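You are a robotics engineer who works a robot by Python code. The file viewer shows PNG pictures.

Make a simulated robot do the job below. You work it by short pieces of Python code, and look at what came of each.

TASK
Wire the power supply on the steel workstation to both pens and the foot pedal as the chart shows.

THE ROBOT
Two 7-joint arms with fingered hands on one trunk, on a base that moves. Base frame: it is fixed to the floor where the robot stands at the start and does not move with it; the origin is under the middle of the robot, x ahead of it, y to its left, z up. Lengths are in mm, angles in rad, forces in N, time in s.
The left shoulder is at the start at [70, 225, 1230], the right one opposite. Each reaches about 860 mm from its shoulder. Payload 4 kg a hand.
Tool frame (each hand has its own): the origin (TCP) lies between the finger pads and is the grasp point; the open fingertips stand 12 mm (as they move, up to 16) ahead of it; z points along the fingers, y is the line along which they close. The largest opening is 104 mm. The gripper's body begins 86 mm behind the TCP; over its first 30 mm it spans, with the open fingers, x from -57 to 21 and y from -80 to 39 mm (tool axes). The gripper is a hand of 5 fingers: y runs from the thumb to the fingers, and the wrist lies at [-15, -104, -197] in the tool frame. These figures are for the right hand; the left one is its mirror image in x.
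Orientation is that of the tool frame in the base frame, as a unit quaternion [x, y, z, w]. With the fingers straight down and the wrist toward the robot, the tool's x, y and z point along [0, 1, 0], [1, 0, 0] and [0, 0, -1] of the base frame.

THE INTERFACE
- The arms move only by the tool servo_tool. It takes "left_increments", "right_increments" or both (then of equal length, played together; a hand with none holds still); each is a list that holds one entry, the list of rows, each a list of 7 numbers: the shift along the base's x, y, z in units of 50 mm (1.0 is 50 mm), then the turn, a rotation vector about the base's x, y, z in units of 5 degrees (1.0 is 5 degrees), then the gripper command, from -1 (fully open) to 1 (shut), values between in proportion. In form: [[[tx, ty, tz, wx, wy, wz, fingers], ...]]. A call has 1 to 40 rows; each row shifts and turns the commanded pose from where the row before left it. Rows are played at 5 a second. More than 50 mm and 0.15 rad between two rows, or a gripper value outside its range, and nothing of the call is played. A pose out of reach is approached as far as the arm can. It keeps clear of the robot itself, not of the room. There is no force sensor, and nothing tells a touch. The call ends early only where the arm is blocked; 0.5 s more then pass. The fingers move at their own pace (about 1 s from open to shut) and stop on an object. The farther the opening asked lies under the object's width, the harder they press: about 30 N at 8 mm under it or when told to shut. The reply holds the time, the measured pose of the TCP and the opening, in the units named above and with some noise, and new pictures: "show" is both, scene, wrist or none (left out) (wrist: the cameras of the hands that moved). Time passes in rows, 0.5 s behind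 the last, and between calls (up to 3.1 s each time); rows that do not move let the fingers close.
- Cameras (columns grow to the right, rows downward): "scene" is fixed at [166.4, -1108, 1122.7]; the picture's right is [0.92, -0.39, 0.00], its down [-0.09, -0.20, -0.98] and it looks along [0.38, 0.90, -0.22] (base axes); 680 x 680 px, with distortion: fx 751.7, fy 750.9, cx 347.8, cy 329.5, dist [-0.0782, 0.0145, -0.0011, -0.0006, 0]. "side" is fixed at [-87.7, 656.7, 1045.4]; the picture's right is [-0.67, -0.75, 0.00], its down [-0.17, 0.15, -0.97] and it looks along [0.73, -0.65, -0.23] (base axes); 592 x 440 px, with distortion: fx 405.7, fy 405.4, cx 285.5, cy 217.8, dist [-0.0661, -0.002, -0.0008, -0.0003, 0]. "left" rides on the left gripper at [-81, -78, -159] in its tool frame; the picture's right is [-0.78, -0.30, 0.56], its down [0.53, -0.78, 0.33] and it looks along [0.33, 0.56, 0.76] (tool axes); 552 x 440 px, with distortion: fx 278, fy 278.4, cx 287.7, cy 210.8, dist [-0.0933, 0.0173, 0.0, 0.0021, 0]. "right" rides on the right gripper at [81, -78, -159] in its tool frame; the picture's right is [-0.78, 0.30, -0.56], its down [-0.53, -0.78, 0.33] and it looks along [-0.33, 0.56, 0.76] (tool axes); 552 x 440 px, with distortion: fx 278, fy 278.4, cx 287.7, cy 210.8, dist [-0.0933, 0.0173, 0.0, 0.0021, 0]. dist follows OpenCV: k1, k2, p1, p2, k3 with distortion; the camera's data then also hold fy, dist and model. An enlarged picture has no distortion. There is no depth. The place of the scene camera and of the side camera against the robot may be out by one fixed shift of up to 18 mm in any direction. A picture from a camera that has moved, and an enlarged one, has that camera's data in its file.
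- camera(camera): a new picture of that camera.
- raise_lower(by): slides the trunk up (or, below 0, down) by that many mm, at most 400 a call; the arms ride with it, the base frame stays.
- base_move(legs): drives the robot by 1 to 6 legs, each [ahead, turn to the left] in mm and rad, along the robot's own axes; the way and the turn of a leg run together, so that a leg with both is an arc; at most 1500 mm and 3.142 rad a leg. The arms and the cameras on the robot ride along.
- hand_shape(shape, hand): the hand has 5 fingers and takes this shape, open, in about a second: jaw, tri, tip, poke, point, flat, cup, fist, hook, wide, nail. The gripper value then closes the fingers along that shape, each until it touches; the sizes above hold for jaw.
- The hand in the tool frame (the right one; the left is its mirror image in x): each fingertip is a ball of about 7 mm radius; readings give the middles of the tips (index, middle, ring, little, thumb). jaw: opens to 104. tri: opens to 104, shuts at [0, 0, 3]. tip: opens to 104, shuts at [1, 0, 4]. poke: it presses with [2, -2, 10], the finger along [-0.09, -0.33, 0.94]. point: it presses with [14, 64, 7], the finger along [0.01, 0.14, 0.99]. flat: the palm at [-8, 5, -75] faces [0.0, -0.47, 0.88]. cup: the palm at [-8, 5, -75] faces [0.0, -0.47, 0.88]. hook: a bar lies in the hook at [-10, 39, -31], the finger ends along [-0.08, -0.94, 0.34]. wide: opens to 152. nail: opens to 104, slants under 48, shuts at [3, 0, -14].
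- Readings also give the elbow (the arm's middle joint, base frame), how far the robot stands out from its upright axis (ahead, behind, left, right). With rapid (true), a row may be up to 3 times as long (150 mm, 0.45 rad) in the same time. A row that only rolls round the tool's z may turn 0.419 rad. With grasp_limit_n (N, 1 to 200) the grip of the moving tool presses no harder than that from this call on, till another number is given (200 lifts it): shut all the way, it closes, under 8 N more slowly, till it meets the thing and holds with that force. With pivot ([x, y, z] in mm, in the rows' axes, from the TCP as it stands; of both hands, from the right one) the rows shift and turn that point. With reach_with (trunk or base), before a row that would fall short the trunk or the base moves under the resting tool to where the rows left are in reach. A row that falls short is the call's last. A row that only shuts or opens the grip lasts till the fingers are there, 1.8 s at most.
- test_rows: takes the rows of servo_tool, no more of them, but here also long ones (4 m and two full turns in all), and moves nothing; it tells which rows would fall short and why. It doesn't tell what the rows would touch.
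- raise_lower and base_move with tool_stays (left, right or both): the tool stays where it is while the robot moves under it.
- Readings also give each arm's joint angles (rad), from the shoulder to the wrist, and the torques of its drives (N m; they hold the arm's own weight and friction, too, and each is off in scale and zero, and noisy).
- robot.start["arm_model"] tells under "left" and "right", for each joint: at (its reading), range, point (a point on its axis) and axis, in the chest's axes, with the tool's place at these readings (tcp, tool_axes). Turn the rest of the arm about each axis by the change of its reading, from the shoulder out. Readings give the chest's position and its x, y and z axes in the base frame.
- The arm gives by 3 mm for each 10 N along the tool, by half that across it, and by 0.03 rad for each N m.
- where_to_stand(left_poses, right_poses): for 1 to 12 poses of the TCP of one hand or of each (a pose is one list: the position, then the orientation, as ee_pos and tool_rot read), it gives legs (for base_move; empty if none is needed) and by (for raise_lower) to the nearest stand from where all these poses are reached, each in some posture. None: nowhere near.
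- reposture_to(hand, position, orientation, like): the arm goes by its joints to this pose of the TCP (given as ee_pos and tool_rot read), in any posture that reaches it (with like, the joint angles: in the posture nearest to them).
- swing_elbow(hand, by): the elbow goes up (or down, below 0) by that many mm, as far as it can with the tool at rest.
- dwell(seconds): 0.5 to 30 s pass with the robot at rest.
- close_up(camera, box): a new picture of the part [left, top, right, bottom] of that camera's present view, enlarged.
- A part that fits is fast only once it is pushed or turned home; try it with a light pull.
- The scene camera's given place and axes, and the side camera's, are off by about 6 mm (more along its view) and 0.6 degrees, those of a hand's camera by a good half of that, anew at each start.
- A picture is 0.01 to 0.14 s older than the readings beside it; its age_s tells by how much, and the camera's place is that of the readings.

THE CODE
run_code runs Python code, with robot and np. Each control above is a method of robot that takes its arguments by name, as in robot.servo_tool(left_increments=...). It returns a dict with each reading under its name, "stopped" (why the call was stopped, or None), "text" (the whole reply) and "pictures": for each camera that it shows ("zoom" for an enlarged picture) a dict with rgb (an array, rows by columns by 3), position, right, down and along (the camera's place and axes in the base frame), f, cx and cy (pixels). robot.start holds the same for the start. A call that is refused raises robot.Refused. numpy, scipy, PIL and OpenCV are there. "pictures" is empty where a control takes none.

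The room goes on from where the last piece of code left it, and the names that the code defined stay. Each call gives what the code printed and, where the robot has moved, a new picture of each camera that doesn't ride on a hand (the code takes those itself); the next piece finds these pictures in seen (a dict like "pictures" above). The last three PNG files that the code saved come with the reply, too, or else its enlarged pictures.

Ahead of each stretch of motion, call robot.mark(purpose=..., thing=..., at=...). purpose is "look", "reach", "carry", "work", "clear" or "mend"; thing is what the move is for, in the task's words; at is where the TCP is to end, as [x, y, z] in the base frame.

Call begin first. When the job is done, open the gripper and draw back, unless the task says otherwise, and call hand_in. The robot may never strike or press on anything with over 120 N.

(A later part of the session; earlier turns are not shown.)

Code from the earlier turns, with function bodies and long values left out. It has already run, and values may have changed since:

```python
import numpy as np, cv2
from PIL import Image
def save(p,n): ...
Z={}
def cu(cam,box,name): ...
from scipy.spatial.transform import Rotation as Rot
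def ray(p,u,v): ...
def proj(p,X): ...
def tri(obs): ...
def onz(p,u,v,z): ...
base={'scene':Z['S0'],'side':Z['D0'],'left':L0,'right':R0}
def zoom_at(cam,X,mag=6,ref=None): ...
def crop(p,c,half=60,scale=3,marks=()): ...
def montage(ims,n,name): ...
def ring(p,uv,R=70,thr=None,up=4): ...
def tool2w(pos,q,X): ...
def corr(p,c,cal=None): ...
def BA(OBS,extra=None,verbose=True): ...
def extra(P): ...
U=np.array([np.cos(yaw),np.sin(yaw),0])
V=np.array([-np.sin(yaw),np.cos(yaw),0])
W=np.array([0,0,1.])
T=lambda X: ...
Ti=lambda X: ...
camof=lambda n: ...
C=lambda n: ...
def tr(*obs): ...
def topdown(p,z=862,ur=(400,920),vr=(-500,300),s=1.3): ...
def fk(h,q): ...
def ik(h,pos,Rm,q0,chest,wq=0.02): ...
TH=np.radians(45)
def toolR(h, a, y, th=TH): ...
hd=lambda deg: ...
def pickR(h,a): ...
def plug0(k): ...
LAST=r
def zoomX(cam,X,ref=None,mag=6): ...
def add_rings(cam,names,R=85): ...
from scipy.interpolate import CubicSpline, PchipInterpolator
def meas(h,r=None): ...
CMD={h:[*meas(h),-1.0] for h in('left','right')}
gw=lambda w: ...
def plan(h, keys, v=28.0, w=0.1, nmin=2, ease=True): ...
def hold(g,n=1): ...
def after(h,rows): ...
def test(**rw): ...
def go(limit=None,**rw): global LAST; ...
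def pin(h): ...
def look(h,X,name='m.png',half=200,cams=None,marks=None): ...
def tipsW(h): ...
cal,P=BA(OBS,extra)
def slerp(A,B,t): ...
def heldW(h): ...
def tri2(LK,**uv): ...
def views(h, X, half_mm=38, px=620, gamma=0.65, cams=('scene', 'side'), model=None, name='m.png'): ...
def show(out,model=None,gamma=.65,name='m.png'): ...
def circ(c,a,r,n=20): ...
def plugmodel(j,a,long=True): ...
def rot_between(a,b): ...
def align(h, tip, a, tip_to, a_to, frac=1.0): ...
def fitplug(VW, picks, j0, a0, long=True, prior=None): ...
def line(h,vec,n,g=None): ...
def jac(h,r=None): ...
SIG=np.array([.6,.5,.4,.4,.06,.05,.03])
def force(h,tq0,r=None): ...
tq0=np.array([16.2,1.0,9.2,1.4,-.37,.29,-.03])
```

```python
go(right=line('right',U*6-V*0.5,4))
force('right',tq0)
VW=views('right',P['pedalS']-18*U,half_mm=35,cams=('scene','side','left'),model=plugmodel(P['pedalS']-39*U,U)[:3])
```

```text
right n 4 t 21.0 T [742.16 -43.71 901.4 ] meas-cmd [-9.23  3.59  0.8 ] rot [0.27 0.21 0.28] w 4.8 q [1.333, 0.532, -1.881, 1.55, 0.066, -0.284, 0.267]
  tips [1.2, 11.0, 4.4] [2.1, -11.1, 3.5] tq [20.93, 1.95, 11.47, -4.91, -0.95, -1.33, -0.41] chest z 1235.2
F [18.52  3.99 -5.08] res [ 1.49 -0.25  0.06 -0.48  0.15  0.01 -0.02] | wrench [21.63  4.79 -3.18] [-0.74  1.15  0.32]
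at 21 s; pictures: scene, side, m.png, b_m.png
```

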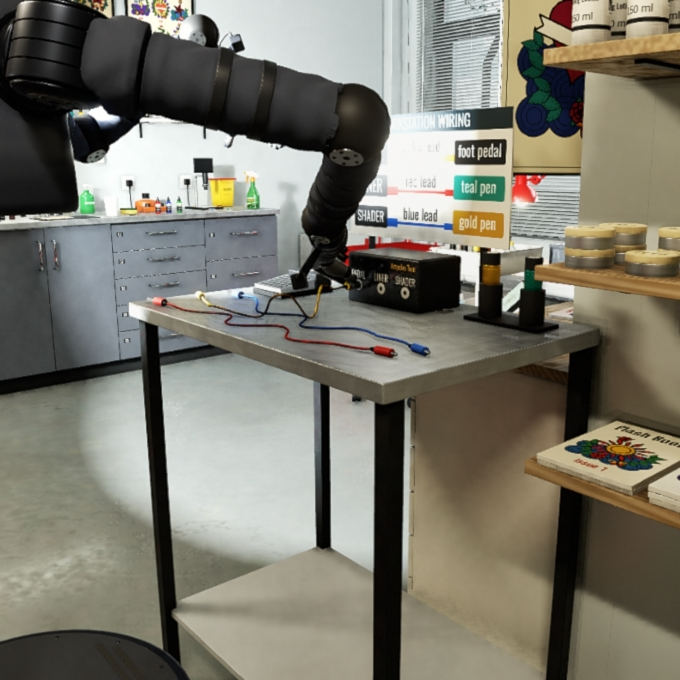

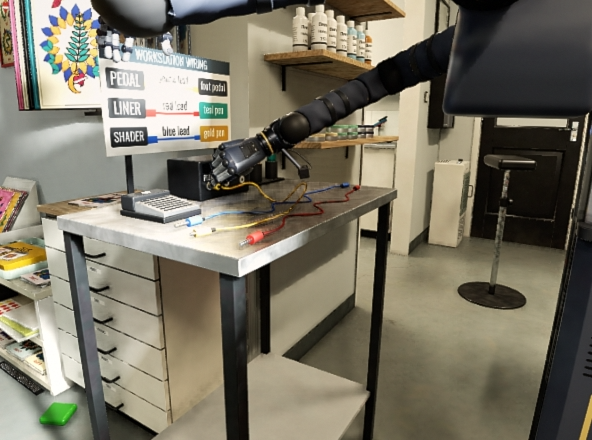

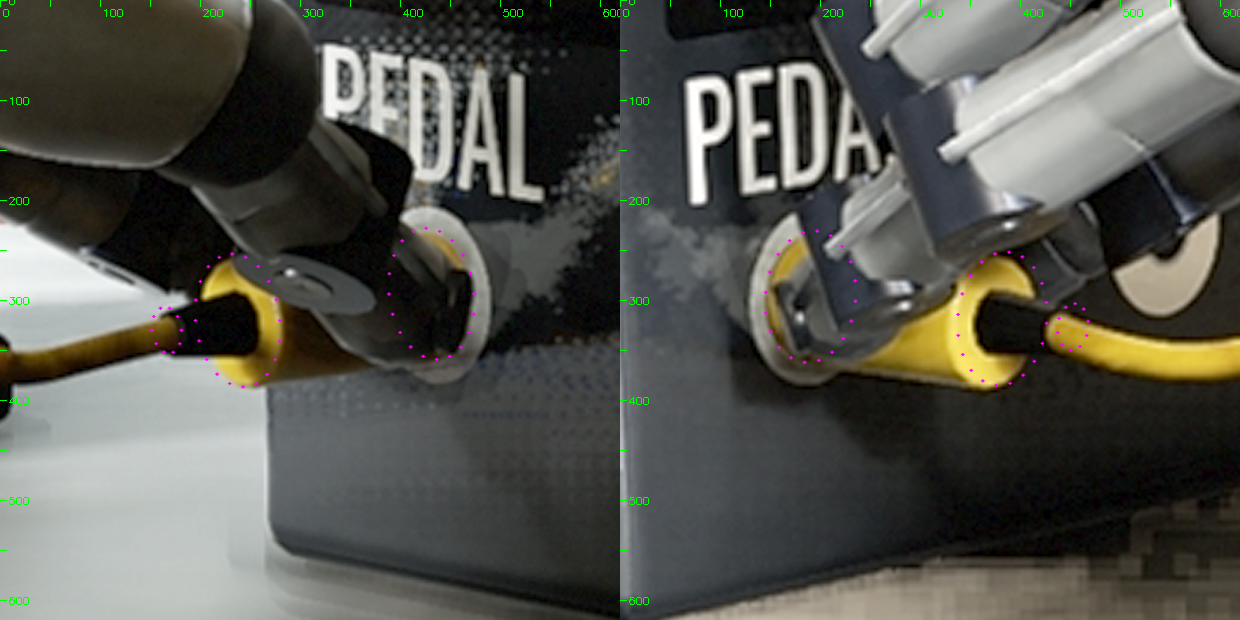

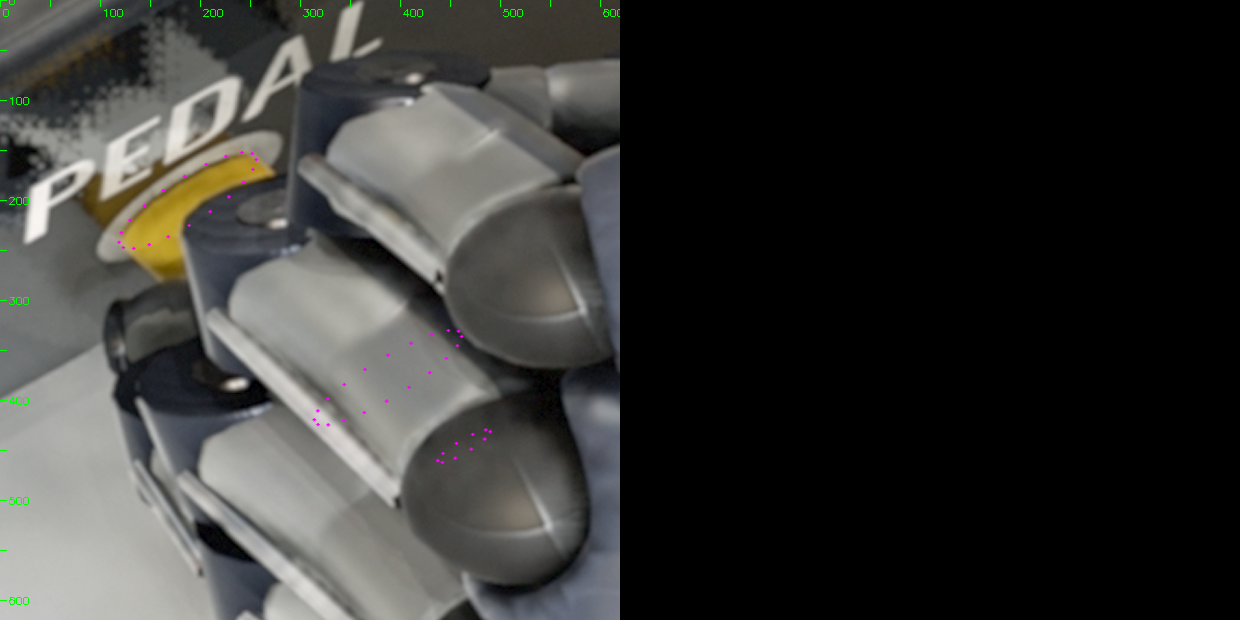

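```python
go(right=line('right',-U*9+V*2,3)+line('right',-U*2.5,2))
force('right',tq0)
VW=views('right',P['pedalS']-18*U,half_mm=35,cams=('scene','side','left'),model=plugmodel(P['pedalS']-39*U,U)[:3])
```

```text
right n 5 t 22.5 T [741.02 -44.42 899.4 ] meas-cmd [ 1.13  0.88 -1.2 ] rot [ 0.18 -0.14 -0.13] w 4.8 q [1.323, 0.543, -1.869, 1.576, 0.054, -0.311, 0.264]
  tips [1.2, 11.0, 4.4] [-0.5, -12.1, 2.3] tq [15.12, 0.23, 8.7, 1.41, -0.18, 0.46, 0.05] chest z 1234.2
F [ 0.53  1.47 -2.56] res [ 0.21 -0.06  0.34 -0.16  0.03 -0.    0.02] | wrench [ 1.52  1.83 -2.12] [-0.11  0.24  0.05]
at 22 s; pictures: scene, side, m.png, b_m.png
```

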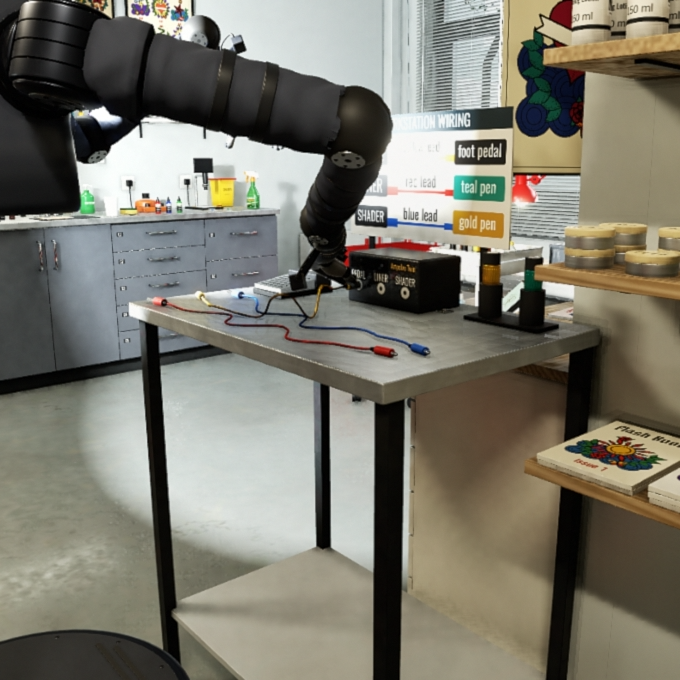

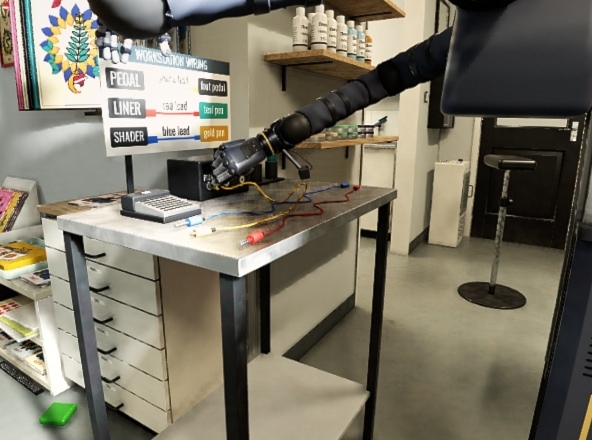

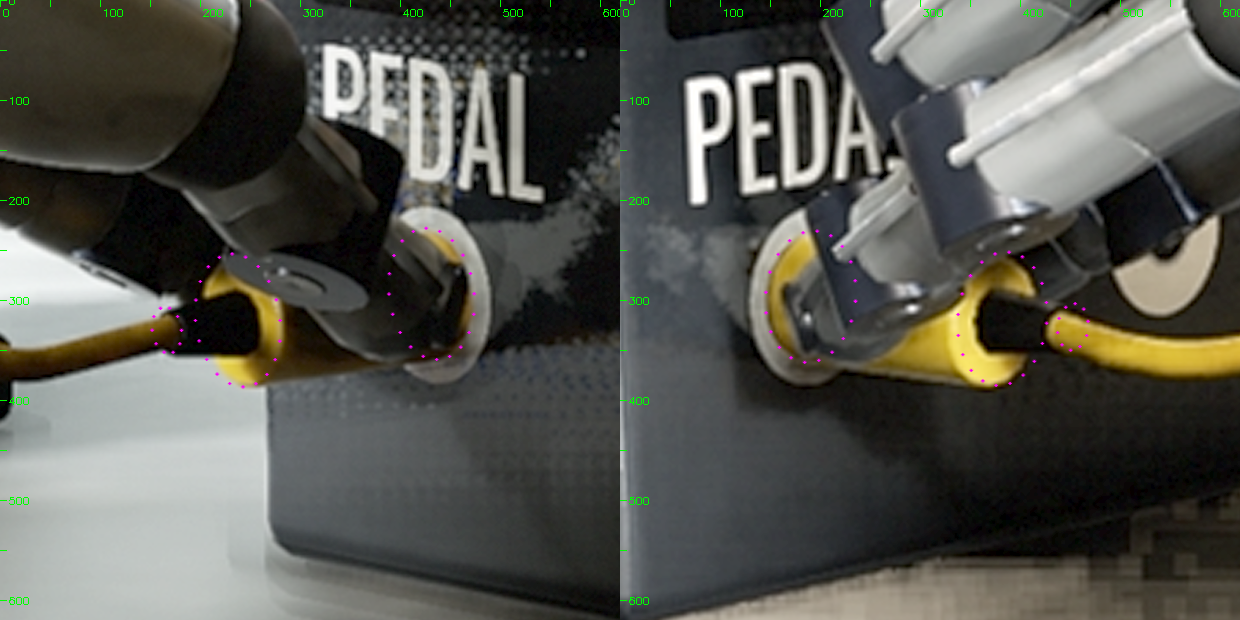

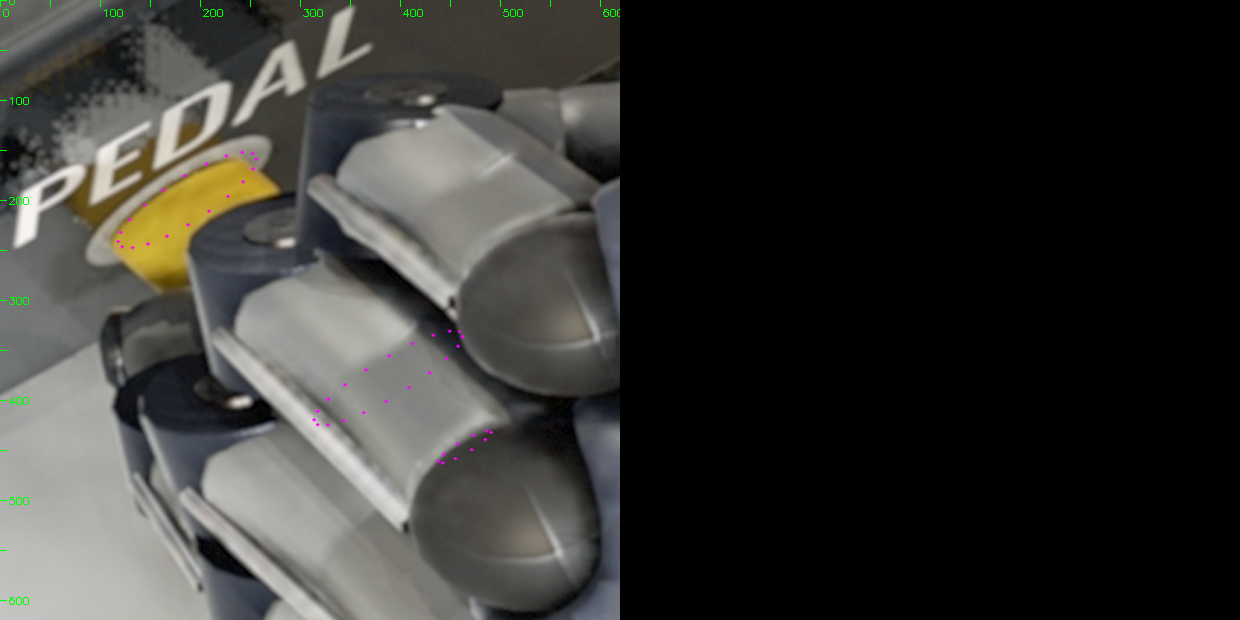

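```python
p=robot.camera(camera='left')['pictures']['left']; Z['L3']=p
Image.fromarray(topdown(C('L3'),z=866,vr=(-200,300),s=1.6)).save('td.png')
cb,db=plug0('Bl')
VW=views('left',cb+db*10,half_mm=50,cams=('scene','side','left'),gamma=1.0,model=plugmodel(P['Blj'],db))
```

```text
at 22 s; pictures: td.png, m.png, b_m.png
```

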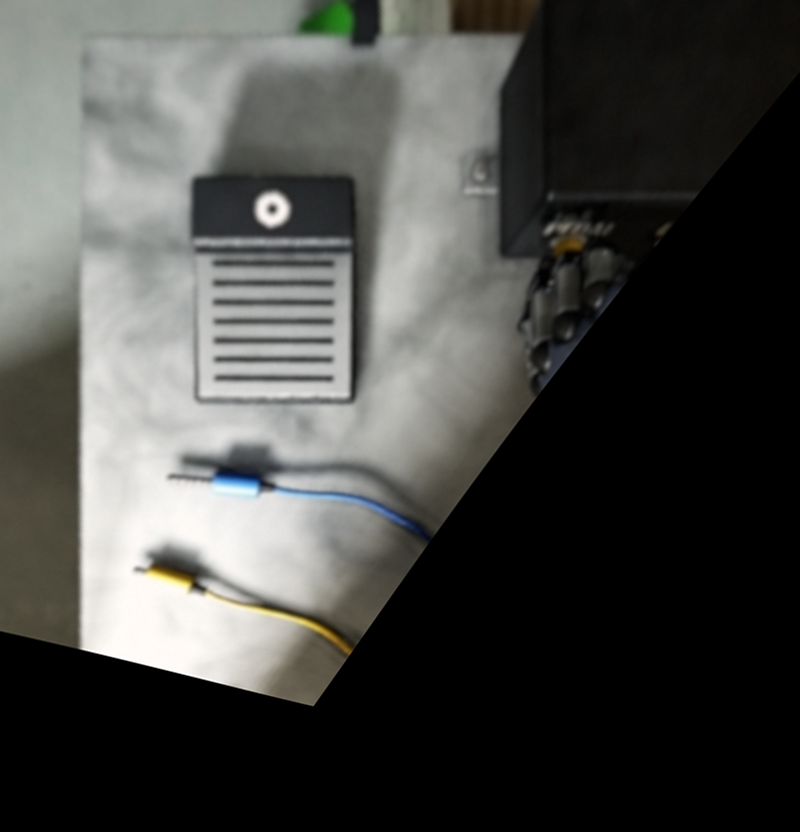

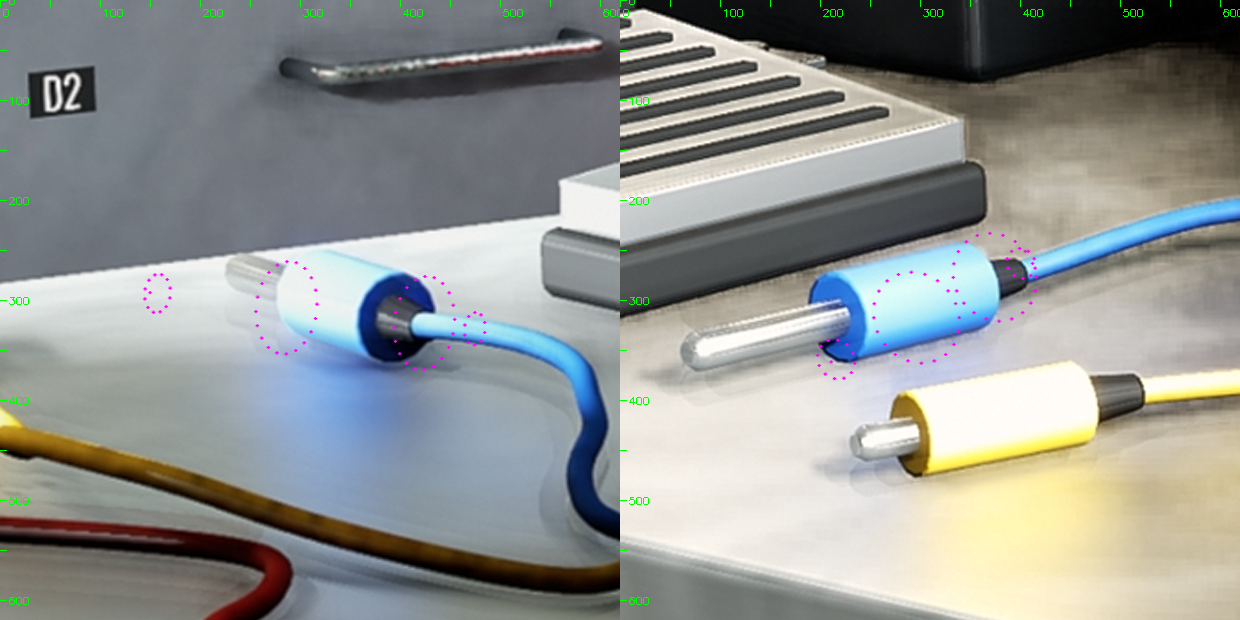

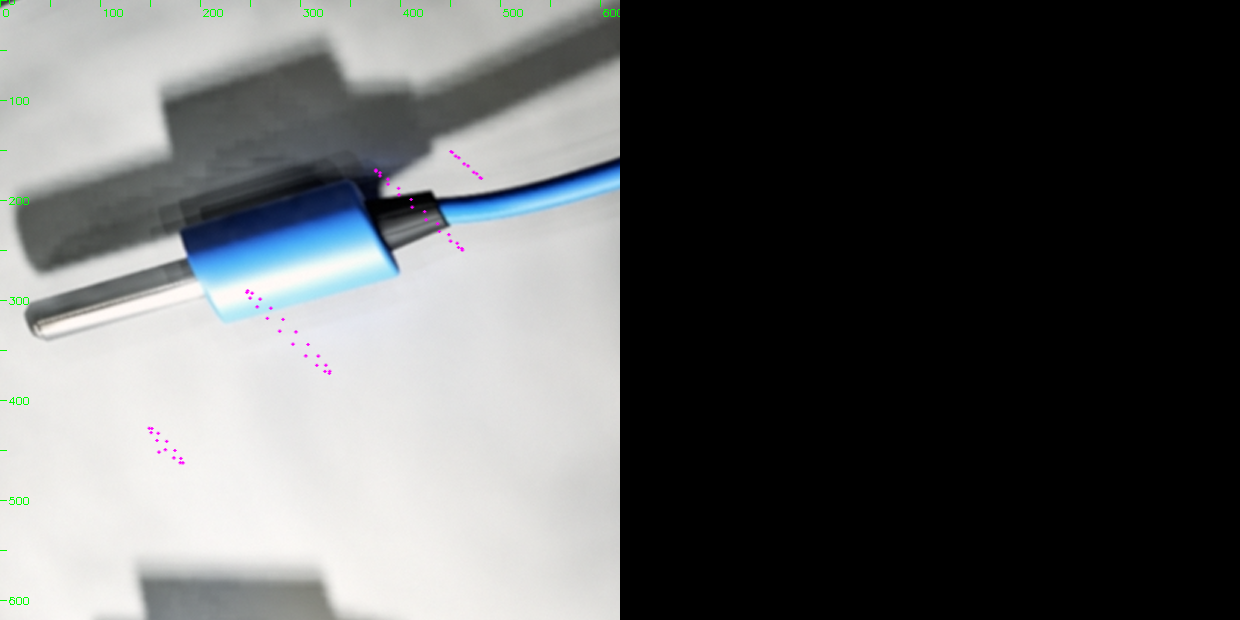

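```python
jb,ab=fitplug(VW,[('scene',0,422,323),('scene',66.4,238,272),('side',0,402,273),('side',66.4,74,350),('side',39,217,317),('left',0,440,209),('left',66.4,40,319),('left',39,203,277)],P['Blj'],db)
ZL=868.7; ZS=867.9
def grasp_pose(h,j,a,z,s=22,th=TH):
    d=np.array([a[0],a[1],0.]); d/=np.linalg.norm(d); c=j+d*s; c[2]=z
    Rg=toolR(h,d,np.cross(W,d)*(1 if h=='right' else -1),th)
    return c-Rg@np.array([0,0,3.8]),Rg,c,d
pg,Rg,c,d=grasp_pose('left',jb,ab,ZL)
robot.mark(purpose='clear',thing='yellow lead, long plug',at=[float(x) for x in Ti([560,-390,1040])])
pr,Rr,_=CMD['right']
cs,ds=plug0('Bs'); Rw=pickR('right',ds)
rr=line('right',U*1.0,1,gw(34))+hold(gw(34),1)
sv=CMD['right']; CMD['right']=after('right',rr)
rr+=plan('right',[(pr+W*45-U*15,Rr,None),(Ti([640,-200,1030]),slerp(Rr,Rw,.45),None),(Ti([560,-390,1040]),Rw,gw(40))],v=30,w=.11); CMD['right']=sv
test(right=rr)
rl=plan('left',[(pg+W*110-d*20,Rg,gw(50)),(pg+W*26,Rg,gw(35))])
test(left=rl); print(len(rr),len(rl))
```

```text
res [[5.0, 1.3], [5.6, -0.8], [-4.3, -1.7], [-2.1, 1.4], [-5.0, -0.0], [8.6, 2.5], [-0.3, 6.5], [-1.5, 3.4]]
j [613.87 127.15 869.12] tip [620.04 194.87 868.73] axis [ 0.09  1.   -0.01] deg [ 5.2  84.79 -0.33]
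every row is in reach
right fingertips at the last pose, as now bent (base frame): [[657.0, -218.0, 1036.0], [641.0, -181.0, 1087.0], [640.0, -188.0, 1104.0], [639.0, -193.0, 1116.0], [635.0, -219.0, 1037.0]]
every row is in reach
left fingertips at the last pose, as now bent (base frame): [[607.0, 322.0, 890.0], [606.0, 335.0, 902.0], [605.0, 344.0, 916.0], [602.0, 340.0, 940.0], [492.0, 303.0, 895.0]]
23 13
at 22 s; pictures: scene, side
```

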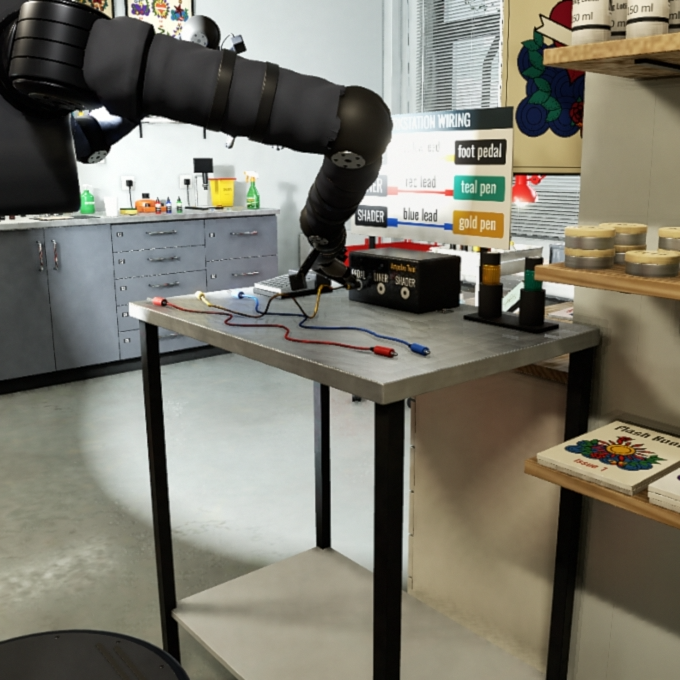

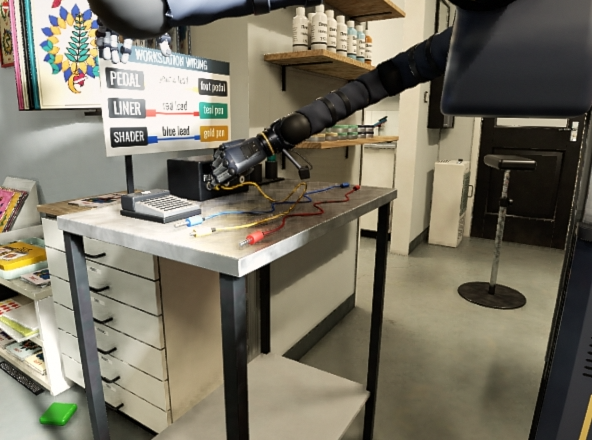

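```python
sv=CMD['right']; CMD['right']=[sv[0],sv[1],gw(34)]
rr=hold(gw(34),1)+plan('right',[(pr+W*45-U*15,Rr,None),(Ti([640,-200,1030]),slerp(Rr,Rw,.45),None),(Ti([560,-390,1040]),Rw,gw(40))],v=30,w=.11); CMD['right']=sv
go(right=rr)
robot.mark(purpose='reach',thing='blue lead, long plug',at=[float(x) for x in pg])
LAST=robot.hand_shape(shape='tip',hand='left')
print(LAST['left_ee_pos'],CMD['left'][0])
go(left=plan('left',[(pg+W*110-d*20,Rg,gw(50)),(pg+W*26,Rg,gw(35))]))
def balls(h): return [circ(x,np.array(v)/np.linalg.norm(v),7,16) for x in tipsW(h) for v in [x-base['side']['position']]]+list(tipsW(h))
VW=views('left',c+W*12,half_mm=50,cams=('scene','side','left'),gamma=.9,model=plugmodel(jb,ab)+list(tipsW('left')))
VW2=views('left',P['pedalS']-18*U,half_mm=35,model=plugmodel(P['pedalS']-39*U,U)[:3],name='m2.png')
```

```text
right n 22 t 28.0 T [ 559.72 -388.41 1038.7 ] meas-cmd [-0.28  1.59 -1.3 ] rot [-0.2  -0.05 -0.13] w 39.0 q [1.51, 1.037, -1.686, 2.206, 0.6, -1.97, 0.995]
  tips [0.4, 26.7, 4.0] [0.1, -26.0, 3.0] tq [11.37, 0.52, 7.79, 0.31, -0.92, -0.45, 0.04] chest z 1239.8
[609.2, 372.3, 1155.0] [ 610.   372.1 1156.3]
Traceback (most recent call last):
  File "code30", line 7, in <module>
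    go(left=plan('left',[(pg+W*110-d*20,Rg,gw(50)),(pg+W*26,Rg,gw(35))]))
    ~~^^^^^^^^^^^^^^^^^^^^^^^^^^^^^^^^^^^^^^^^^^^^^^^^^^^^^^^^^^^^^^^^^^^
  File "code15", line 51, in go
    r=robot.servo_tool(**kw); LAST=r
Refused: row 3 steps farther than a row can; nothing moved
at 29 s; pictures: scene, side
```

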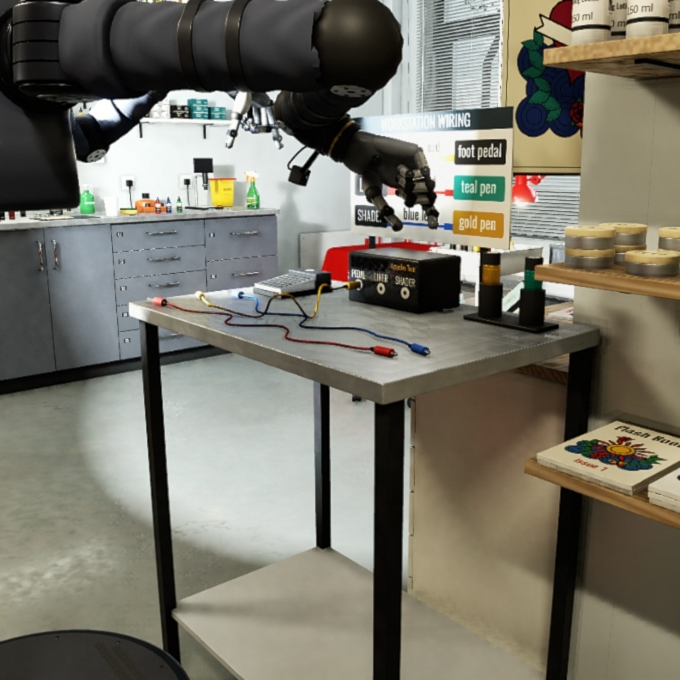

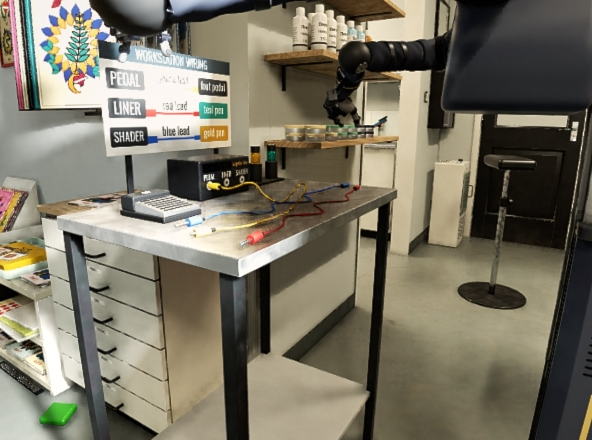

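```python
def plan(h,keys,v=28.,w=0.11,nmin=2,ease=True,g0=None):
    p0,R0_,g_=CMD[h]; K=[(p0,R0_,g_ if g0 is None else g0)]
    for p,Rm,g in keys: K.append((np.array(p,float),K[-1][1] if Rm is None else Rm,K[-1][2] if g is None else g))
    s=[0]
    for a,b in zip(K,K[1:]): s.append(s[-1]+max(np.linalg.norm(b[0]-a[0])/v,Rot.from_matrix(b[1]@a[1].T).magnitude()/w,0.3))
    Rmid=Rot.from_matrix(np.array([k[1] for k in K])).mean().as_matrix()
    Y=np.array([np.r_[k[0],Rot.from_matrix(k[1]@Rmid.T).as_rotvec(),k[2]] for k in K])
    f=PchipInterpolator(s,Y)
    sd=np.linspace(0,s[-1],400); Qd=f(sd); Rd=Rot.from_rotvec(Qd[:,3:6])
    ds=np.maximum(np.linalg.norm(np.diff(Qd[:,:3],axis=0),axis=1)/v,(Rd[1:]*Rd[:-1].inv()).magnitude()/w)+1e-6
    L=np.r_[0,np.cumsum(ds)]
    n=max(int(np.ceil(L[-1]+(1.6 if ease else 0))),nmin)
    sp=np.minimum(1,np.minimum(np.arange(n)+.7,np.arange(n)[::-1]+.5)/2.2) if ease else np.ones(n)
    Q=f(np.interp(np.r_[0,np.cumsum(sp)]/sp.sum()*L[-1],L,sd)); rows=[]
    for a,b in zip(Q,Q[1:]):
        dr=(Rot.from_rotvec(b[3:6])*Rot.from_rotvec(a[3:6]).inv()).as_rotvec()
        rows.append([*((b[:3]-a[:3])/50),*(np.degrees(dr)/5),float(np.clip(b[6],-1,1))])
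    return [[float(x) for x in r] for r in rows]
go(left=plan('left',[(pg+W*110-d*20,Rg,gw(50)),(pg+W*26,Rg,gw(35))]))
VW=views('left',c+W*12,half_mm=50,cams=('scene','side','left'),gamma=.9,model=plugmodel(jb,ab)+list(tipsW('left')))
VW2=views('left',P['pedalS']-18*U,half_mm=35,model=plugmodel(P['pedalS']-39*U,U)[:3],name='m2.png')
```

```text
left n 14 t 32.2 T [615.17 146.57 896.  ] meas-cmd [-0.45  0.18 -1.39] rot [-0.26  0.17  0.32] w 31.8 q [1.501, 0.328, -2.093, 1.836, 0.639, -1.756, 1.354]
  tips [-0.4, 21.0, 2.5] [-0.3, -20.8, 1.7] tq [17.4, 0.88, 6.95, 0.64, -0.67, -0.5, -0.12] chest z 1233.3
at 32 s; pictures: scene, side, m.png, b_m.png, m2.png
```

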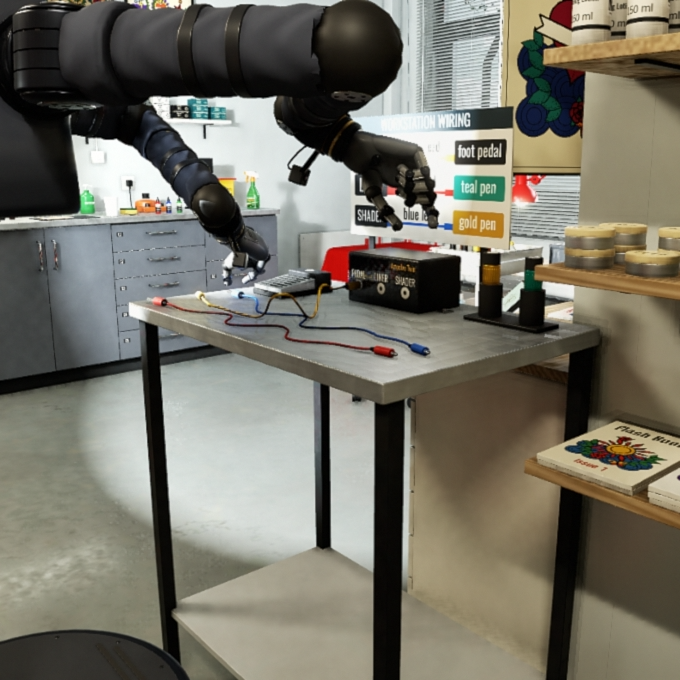

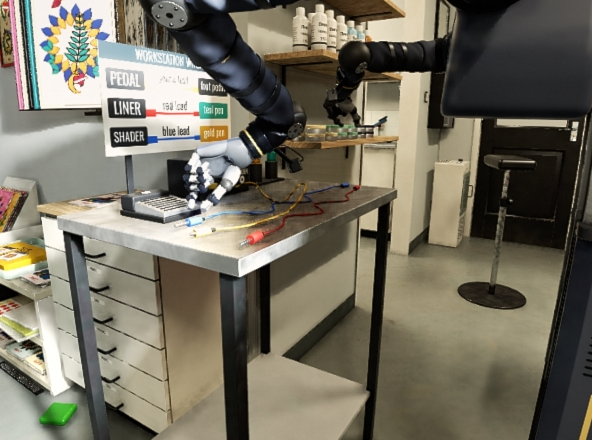

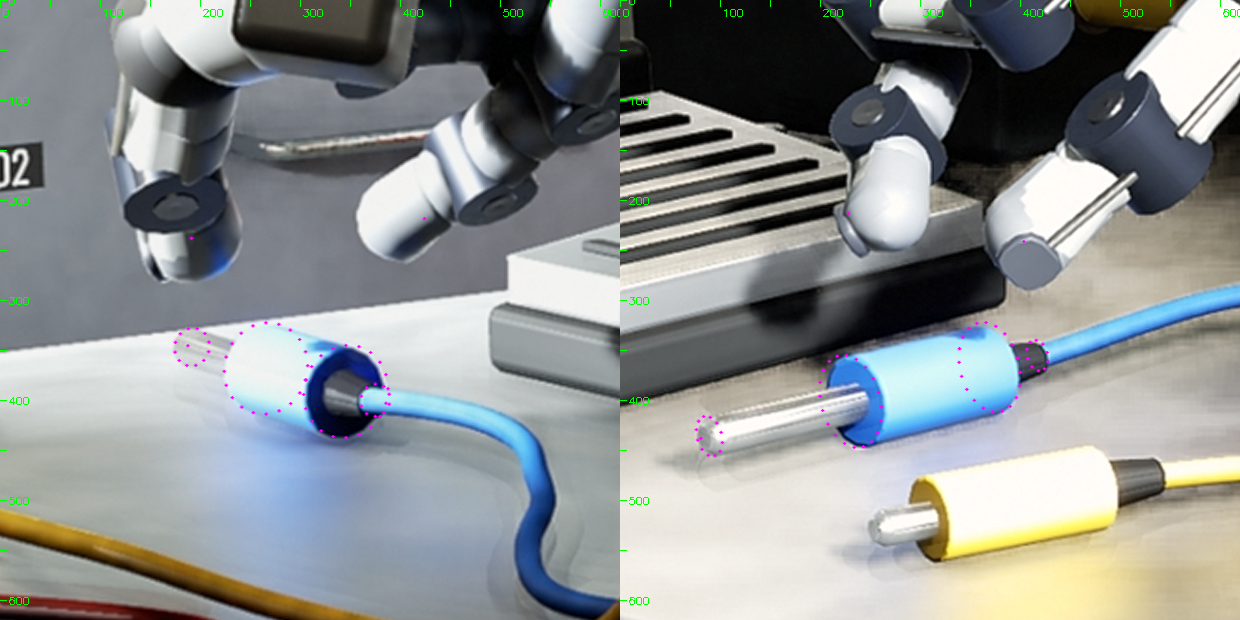

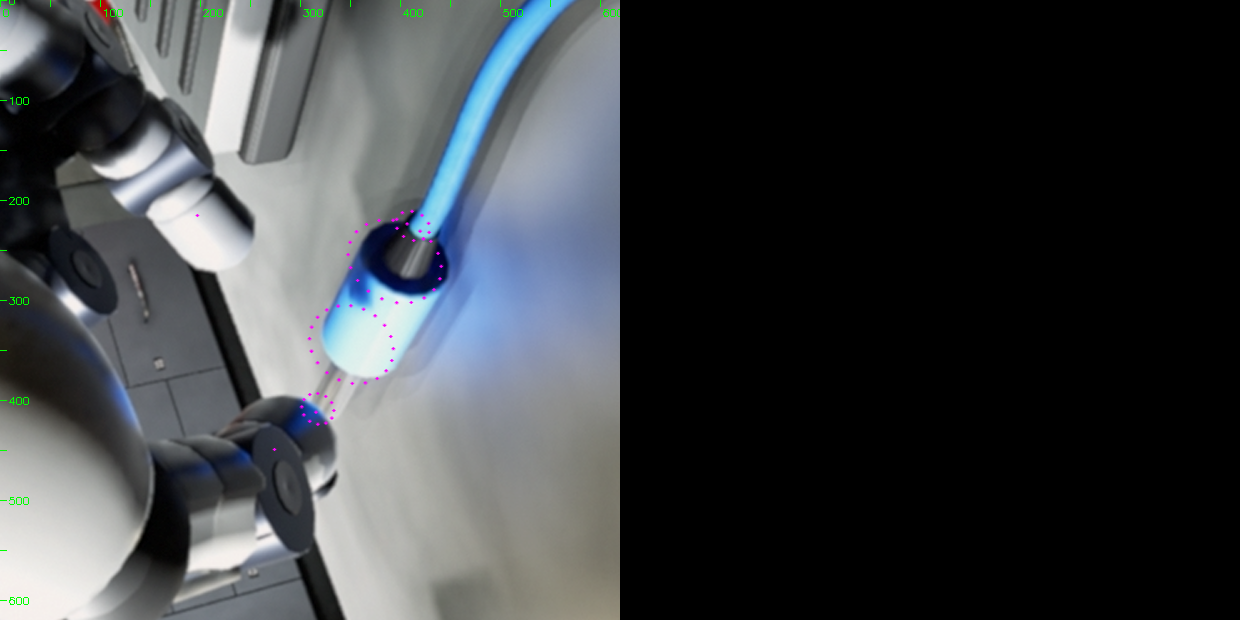

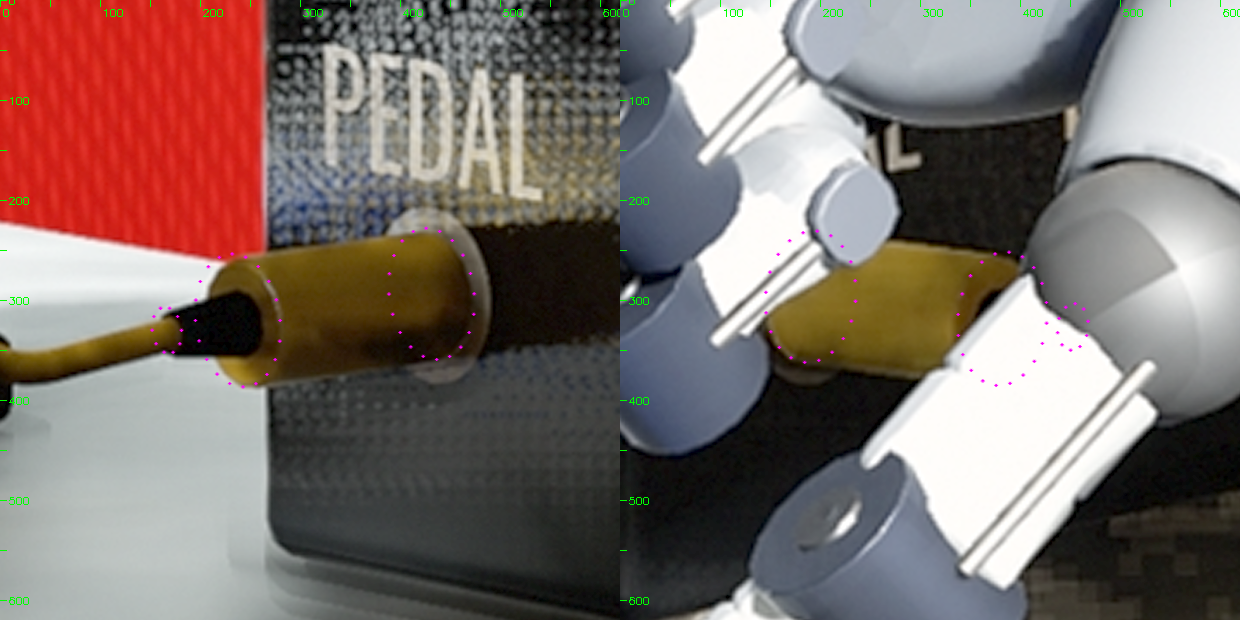

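```python
bi,e1=tri2(VW,scene=(397,221),side=(269,210)); bt,e2=tri2(VW,scene=(197,237),side=(410,236))
print(T(bi),e1,T(bt),e2,[T(x) for x in tipsW('left')],T(c))
p,Rm=meas('left'); print(Rm.T@(bi-p),Rm.T@(bt-p))
mid=(p+Rm@np.array([0,0,3.3]))*.6+(bi+bt)/2*.4
dl=c-mid; print(T(dl))
go(left=plan('left',[(CMD['left'][0]+dl,None,gw(32))],v=12)+hold(1.0))
VW=views('left',c+d*8,half_mm=50,cams=('scene','side','left'),gamma=.9,model=plugmodel(jb,ab)+list(tipsW('left')))
```

```text
[629.46 143.61 894.55] [0.1, 0.1] [594.65 147.63 895.04] [0.1, 0.1] [array([636.22, 146.25, 893.89]), array([594.53, 149.32, 894.63])] [615.87 149.06 868.7 ]
[-2.22 14.49 -0.21] [ -1.2  -20.54   0.24]
[  1.83   1.48 -25.41]
left n 5 t 34.1 T [617.36 147.28 872.4 ] meas-cmd [-0.09 -0.59  0.42] rot [-0.3   0.14  0.39] w 17.5 q [1.45, 0.314, -2.112, 1.782, 0.597, -1.726, 1.365]
  tips [-0.1, 16.9, 4.0] [-0.1, -16.1, 3.7] tq [17.12, 0.76, 6.45, 0.12, -0.6, -0.62, -0.03] chest z 1233.3
at 34 s; pictures: scene, side, m.png, b_m.png
```

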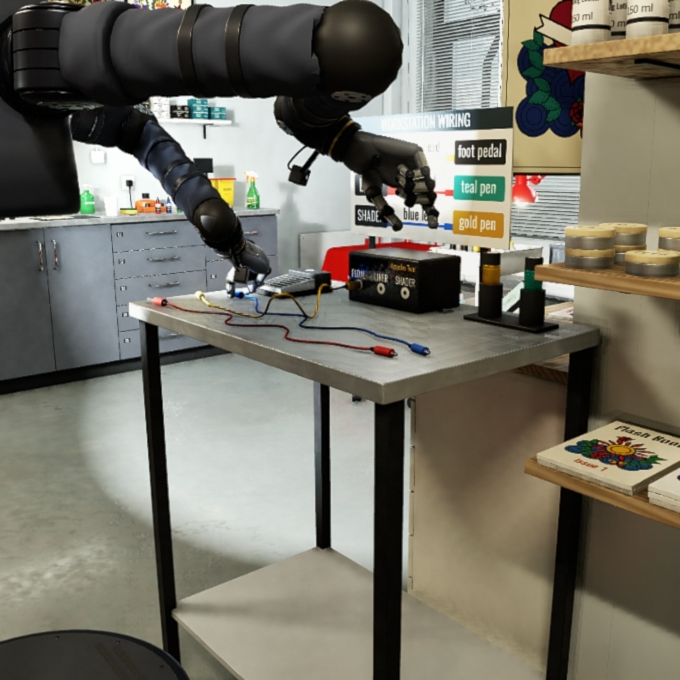

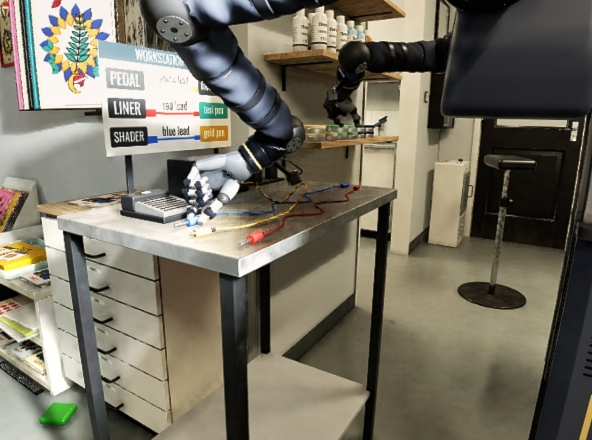

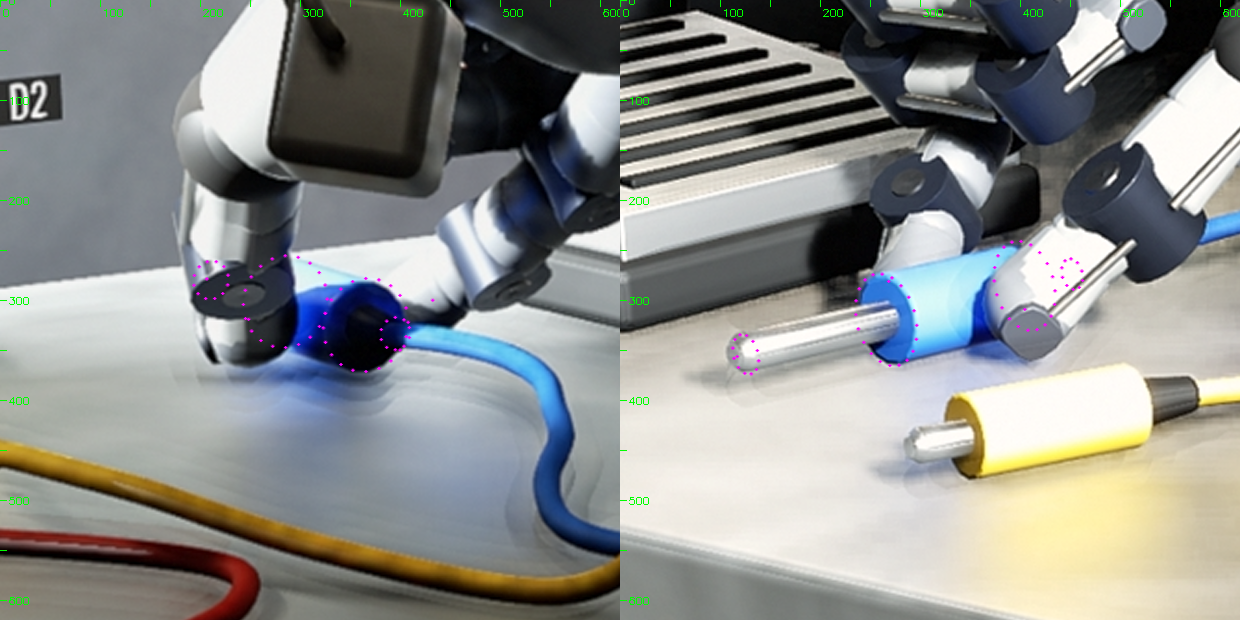

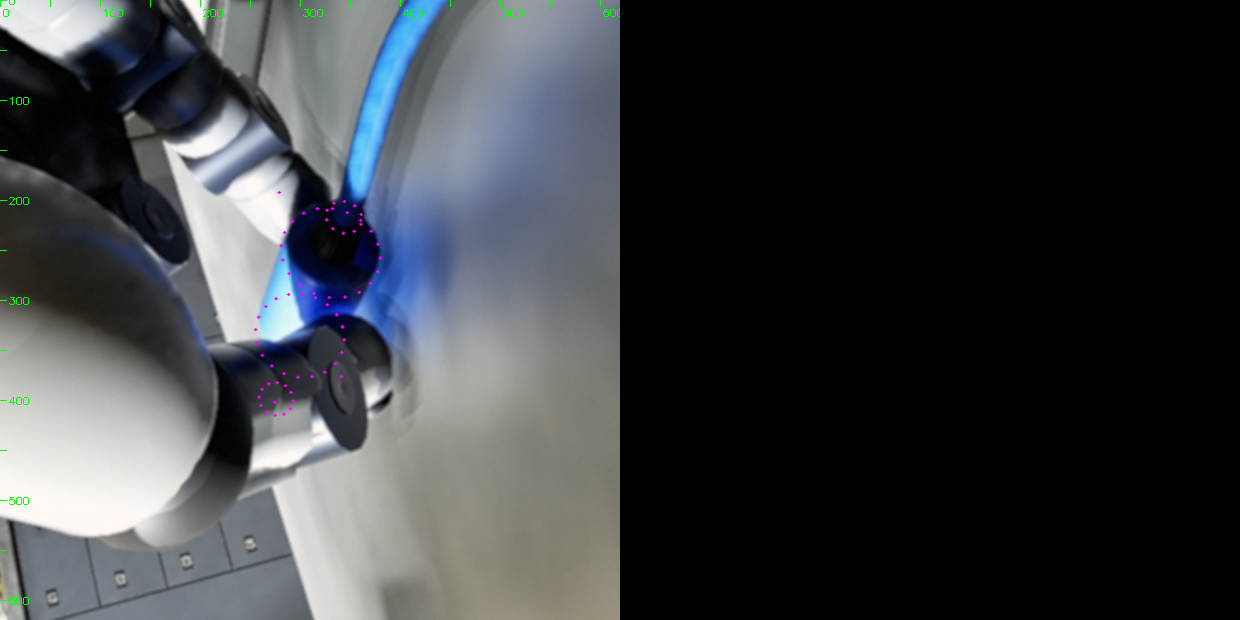

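```python
p,Rm=meas('left')
HELD={'t':Rm.T@(jb+68*ab-p),'j':Rm.T@(jb-p)}; print(HELD)
Ri=pickR('left',U); pi=P['shader']-15*U-Ri@HELD['t']+W*3; print(T(pi))
p0,Rg,_=CMD['left']
rows=hold(1.0,2)+plan('left',[(p0+W*45,Rg,None),(Ti([635,30,975]),slerp(Rg,Ri,.4),None),(Ti([672,-135,950]),slerp(Rg,Ri,.95),None),(pi,Ri,None)],v=24)
test(left=rows)
robot.mark(purpose='carry',thing='blue lead, long plug to the SHADER socket',at=[float(x) for x in pi+U*44])
go(left=rows)
j,t=heldW('left'); a=(t-j)/68
VW=views('left',P['shader']-42*U,half_mm=50,cams=('scene','side','left','right'),gamma=.7,model=plugmodel(j,a))
```

```text
{'t': array([31.29, -1.32, 36.12]), 'j': array([-16.78,  -1.78, -11.98])}
[ 694.82 -170.36  902.46]
every row is in reach
left fingertips at the last pose, as now bent (base frame): [[721.0, 18.0, 899.0], [688.0, 27.0, 942.0], [692.0, 32.0, 959.0], [695.0, 34.0, 972.0], [713.0, 45.0, 900.0]]
left n 22 t 39.3 T [ 694.16 -170.03  901.5 ] meas-cmd [-0.66  0.33 -0.96] rot [ 0.16 -0.32  0.38] w 9.7 q [1.506, 0.023, -2.066, 1.405, 0.365, -0.51, 0.506]
  tips [-0.8, 11.5, 4.6] [0.1, -11.6, 3.2] tq [19.05, 1.54, 8.31, -0.38, -0.58, 0.15, 0.0] chest z 1231.5
at 39 s; pictures: scene, side, m.png, b_m.png
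```

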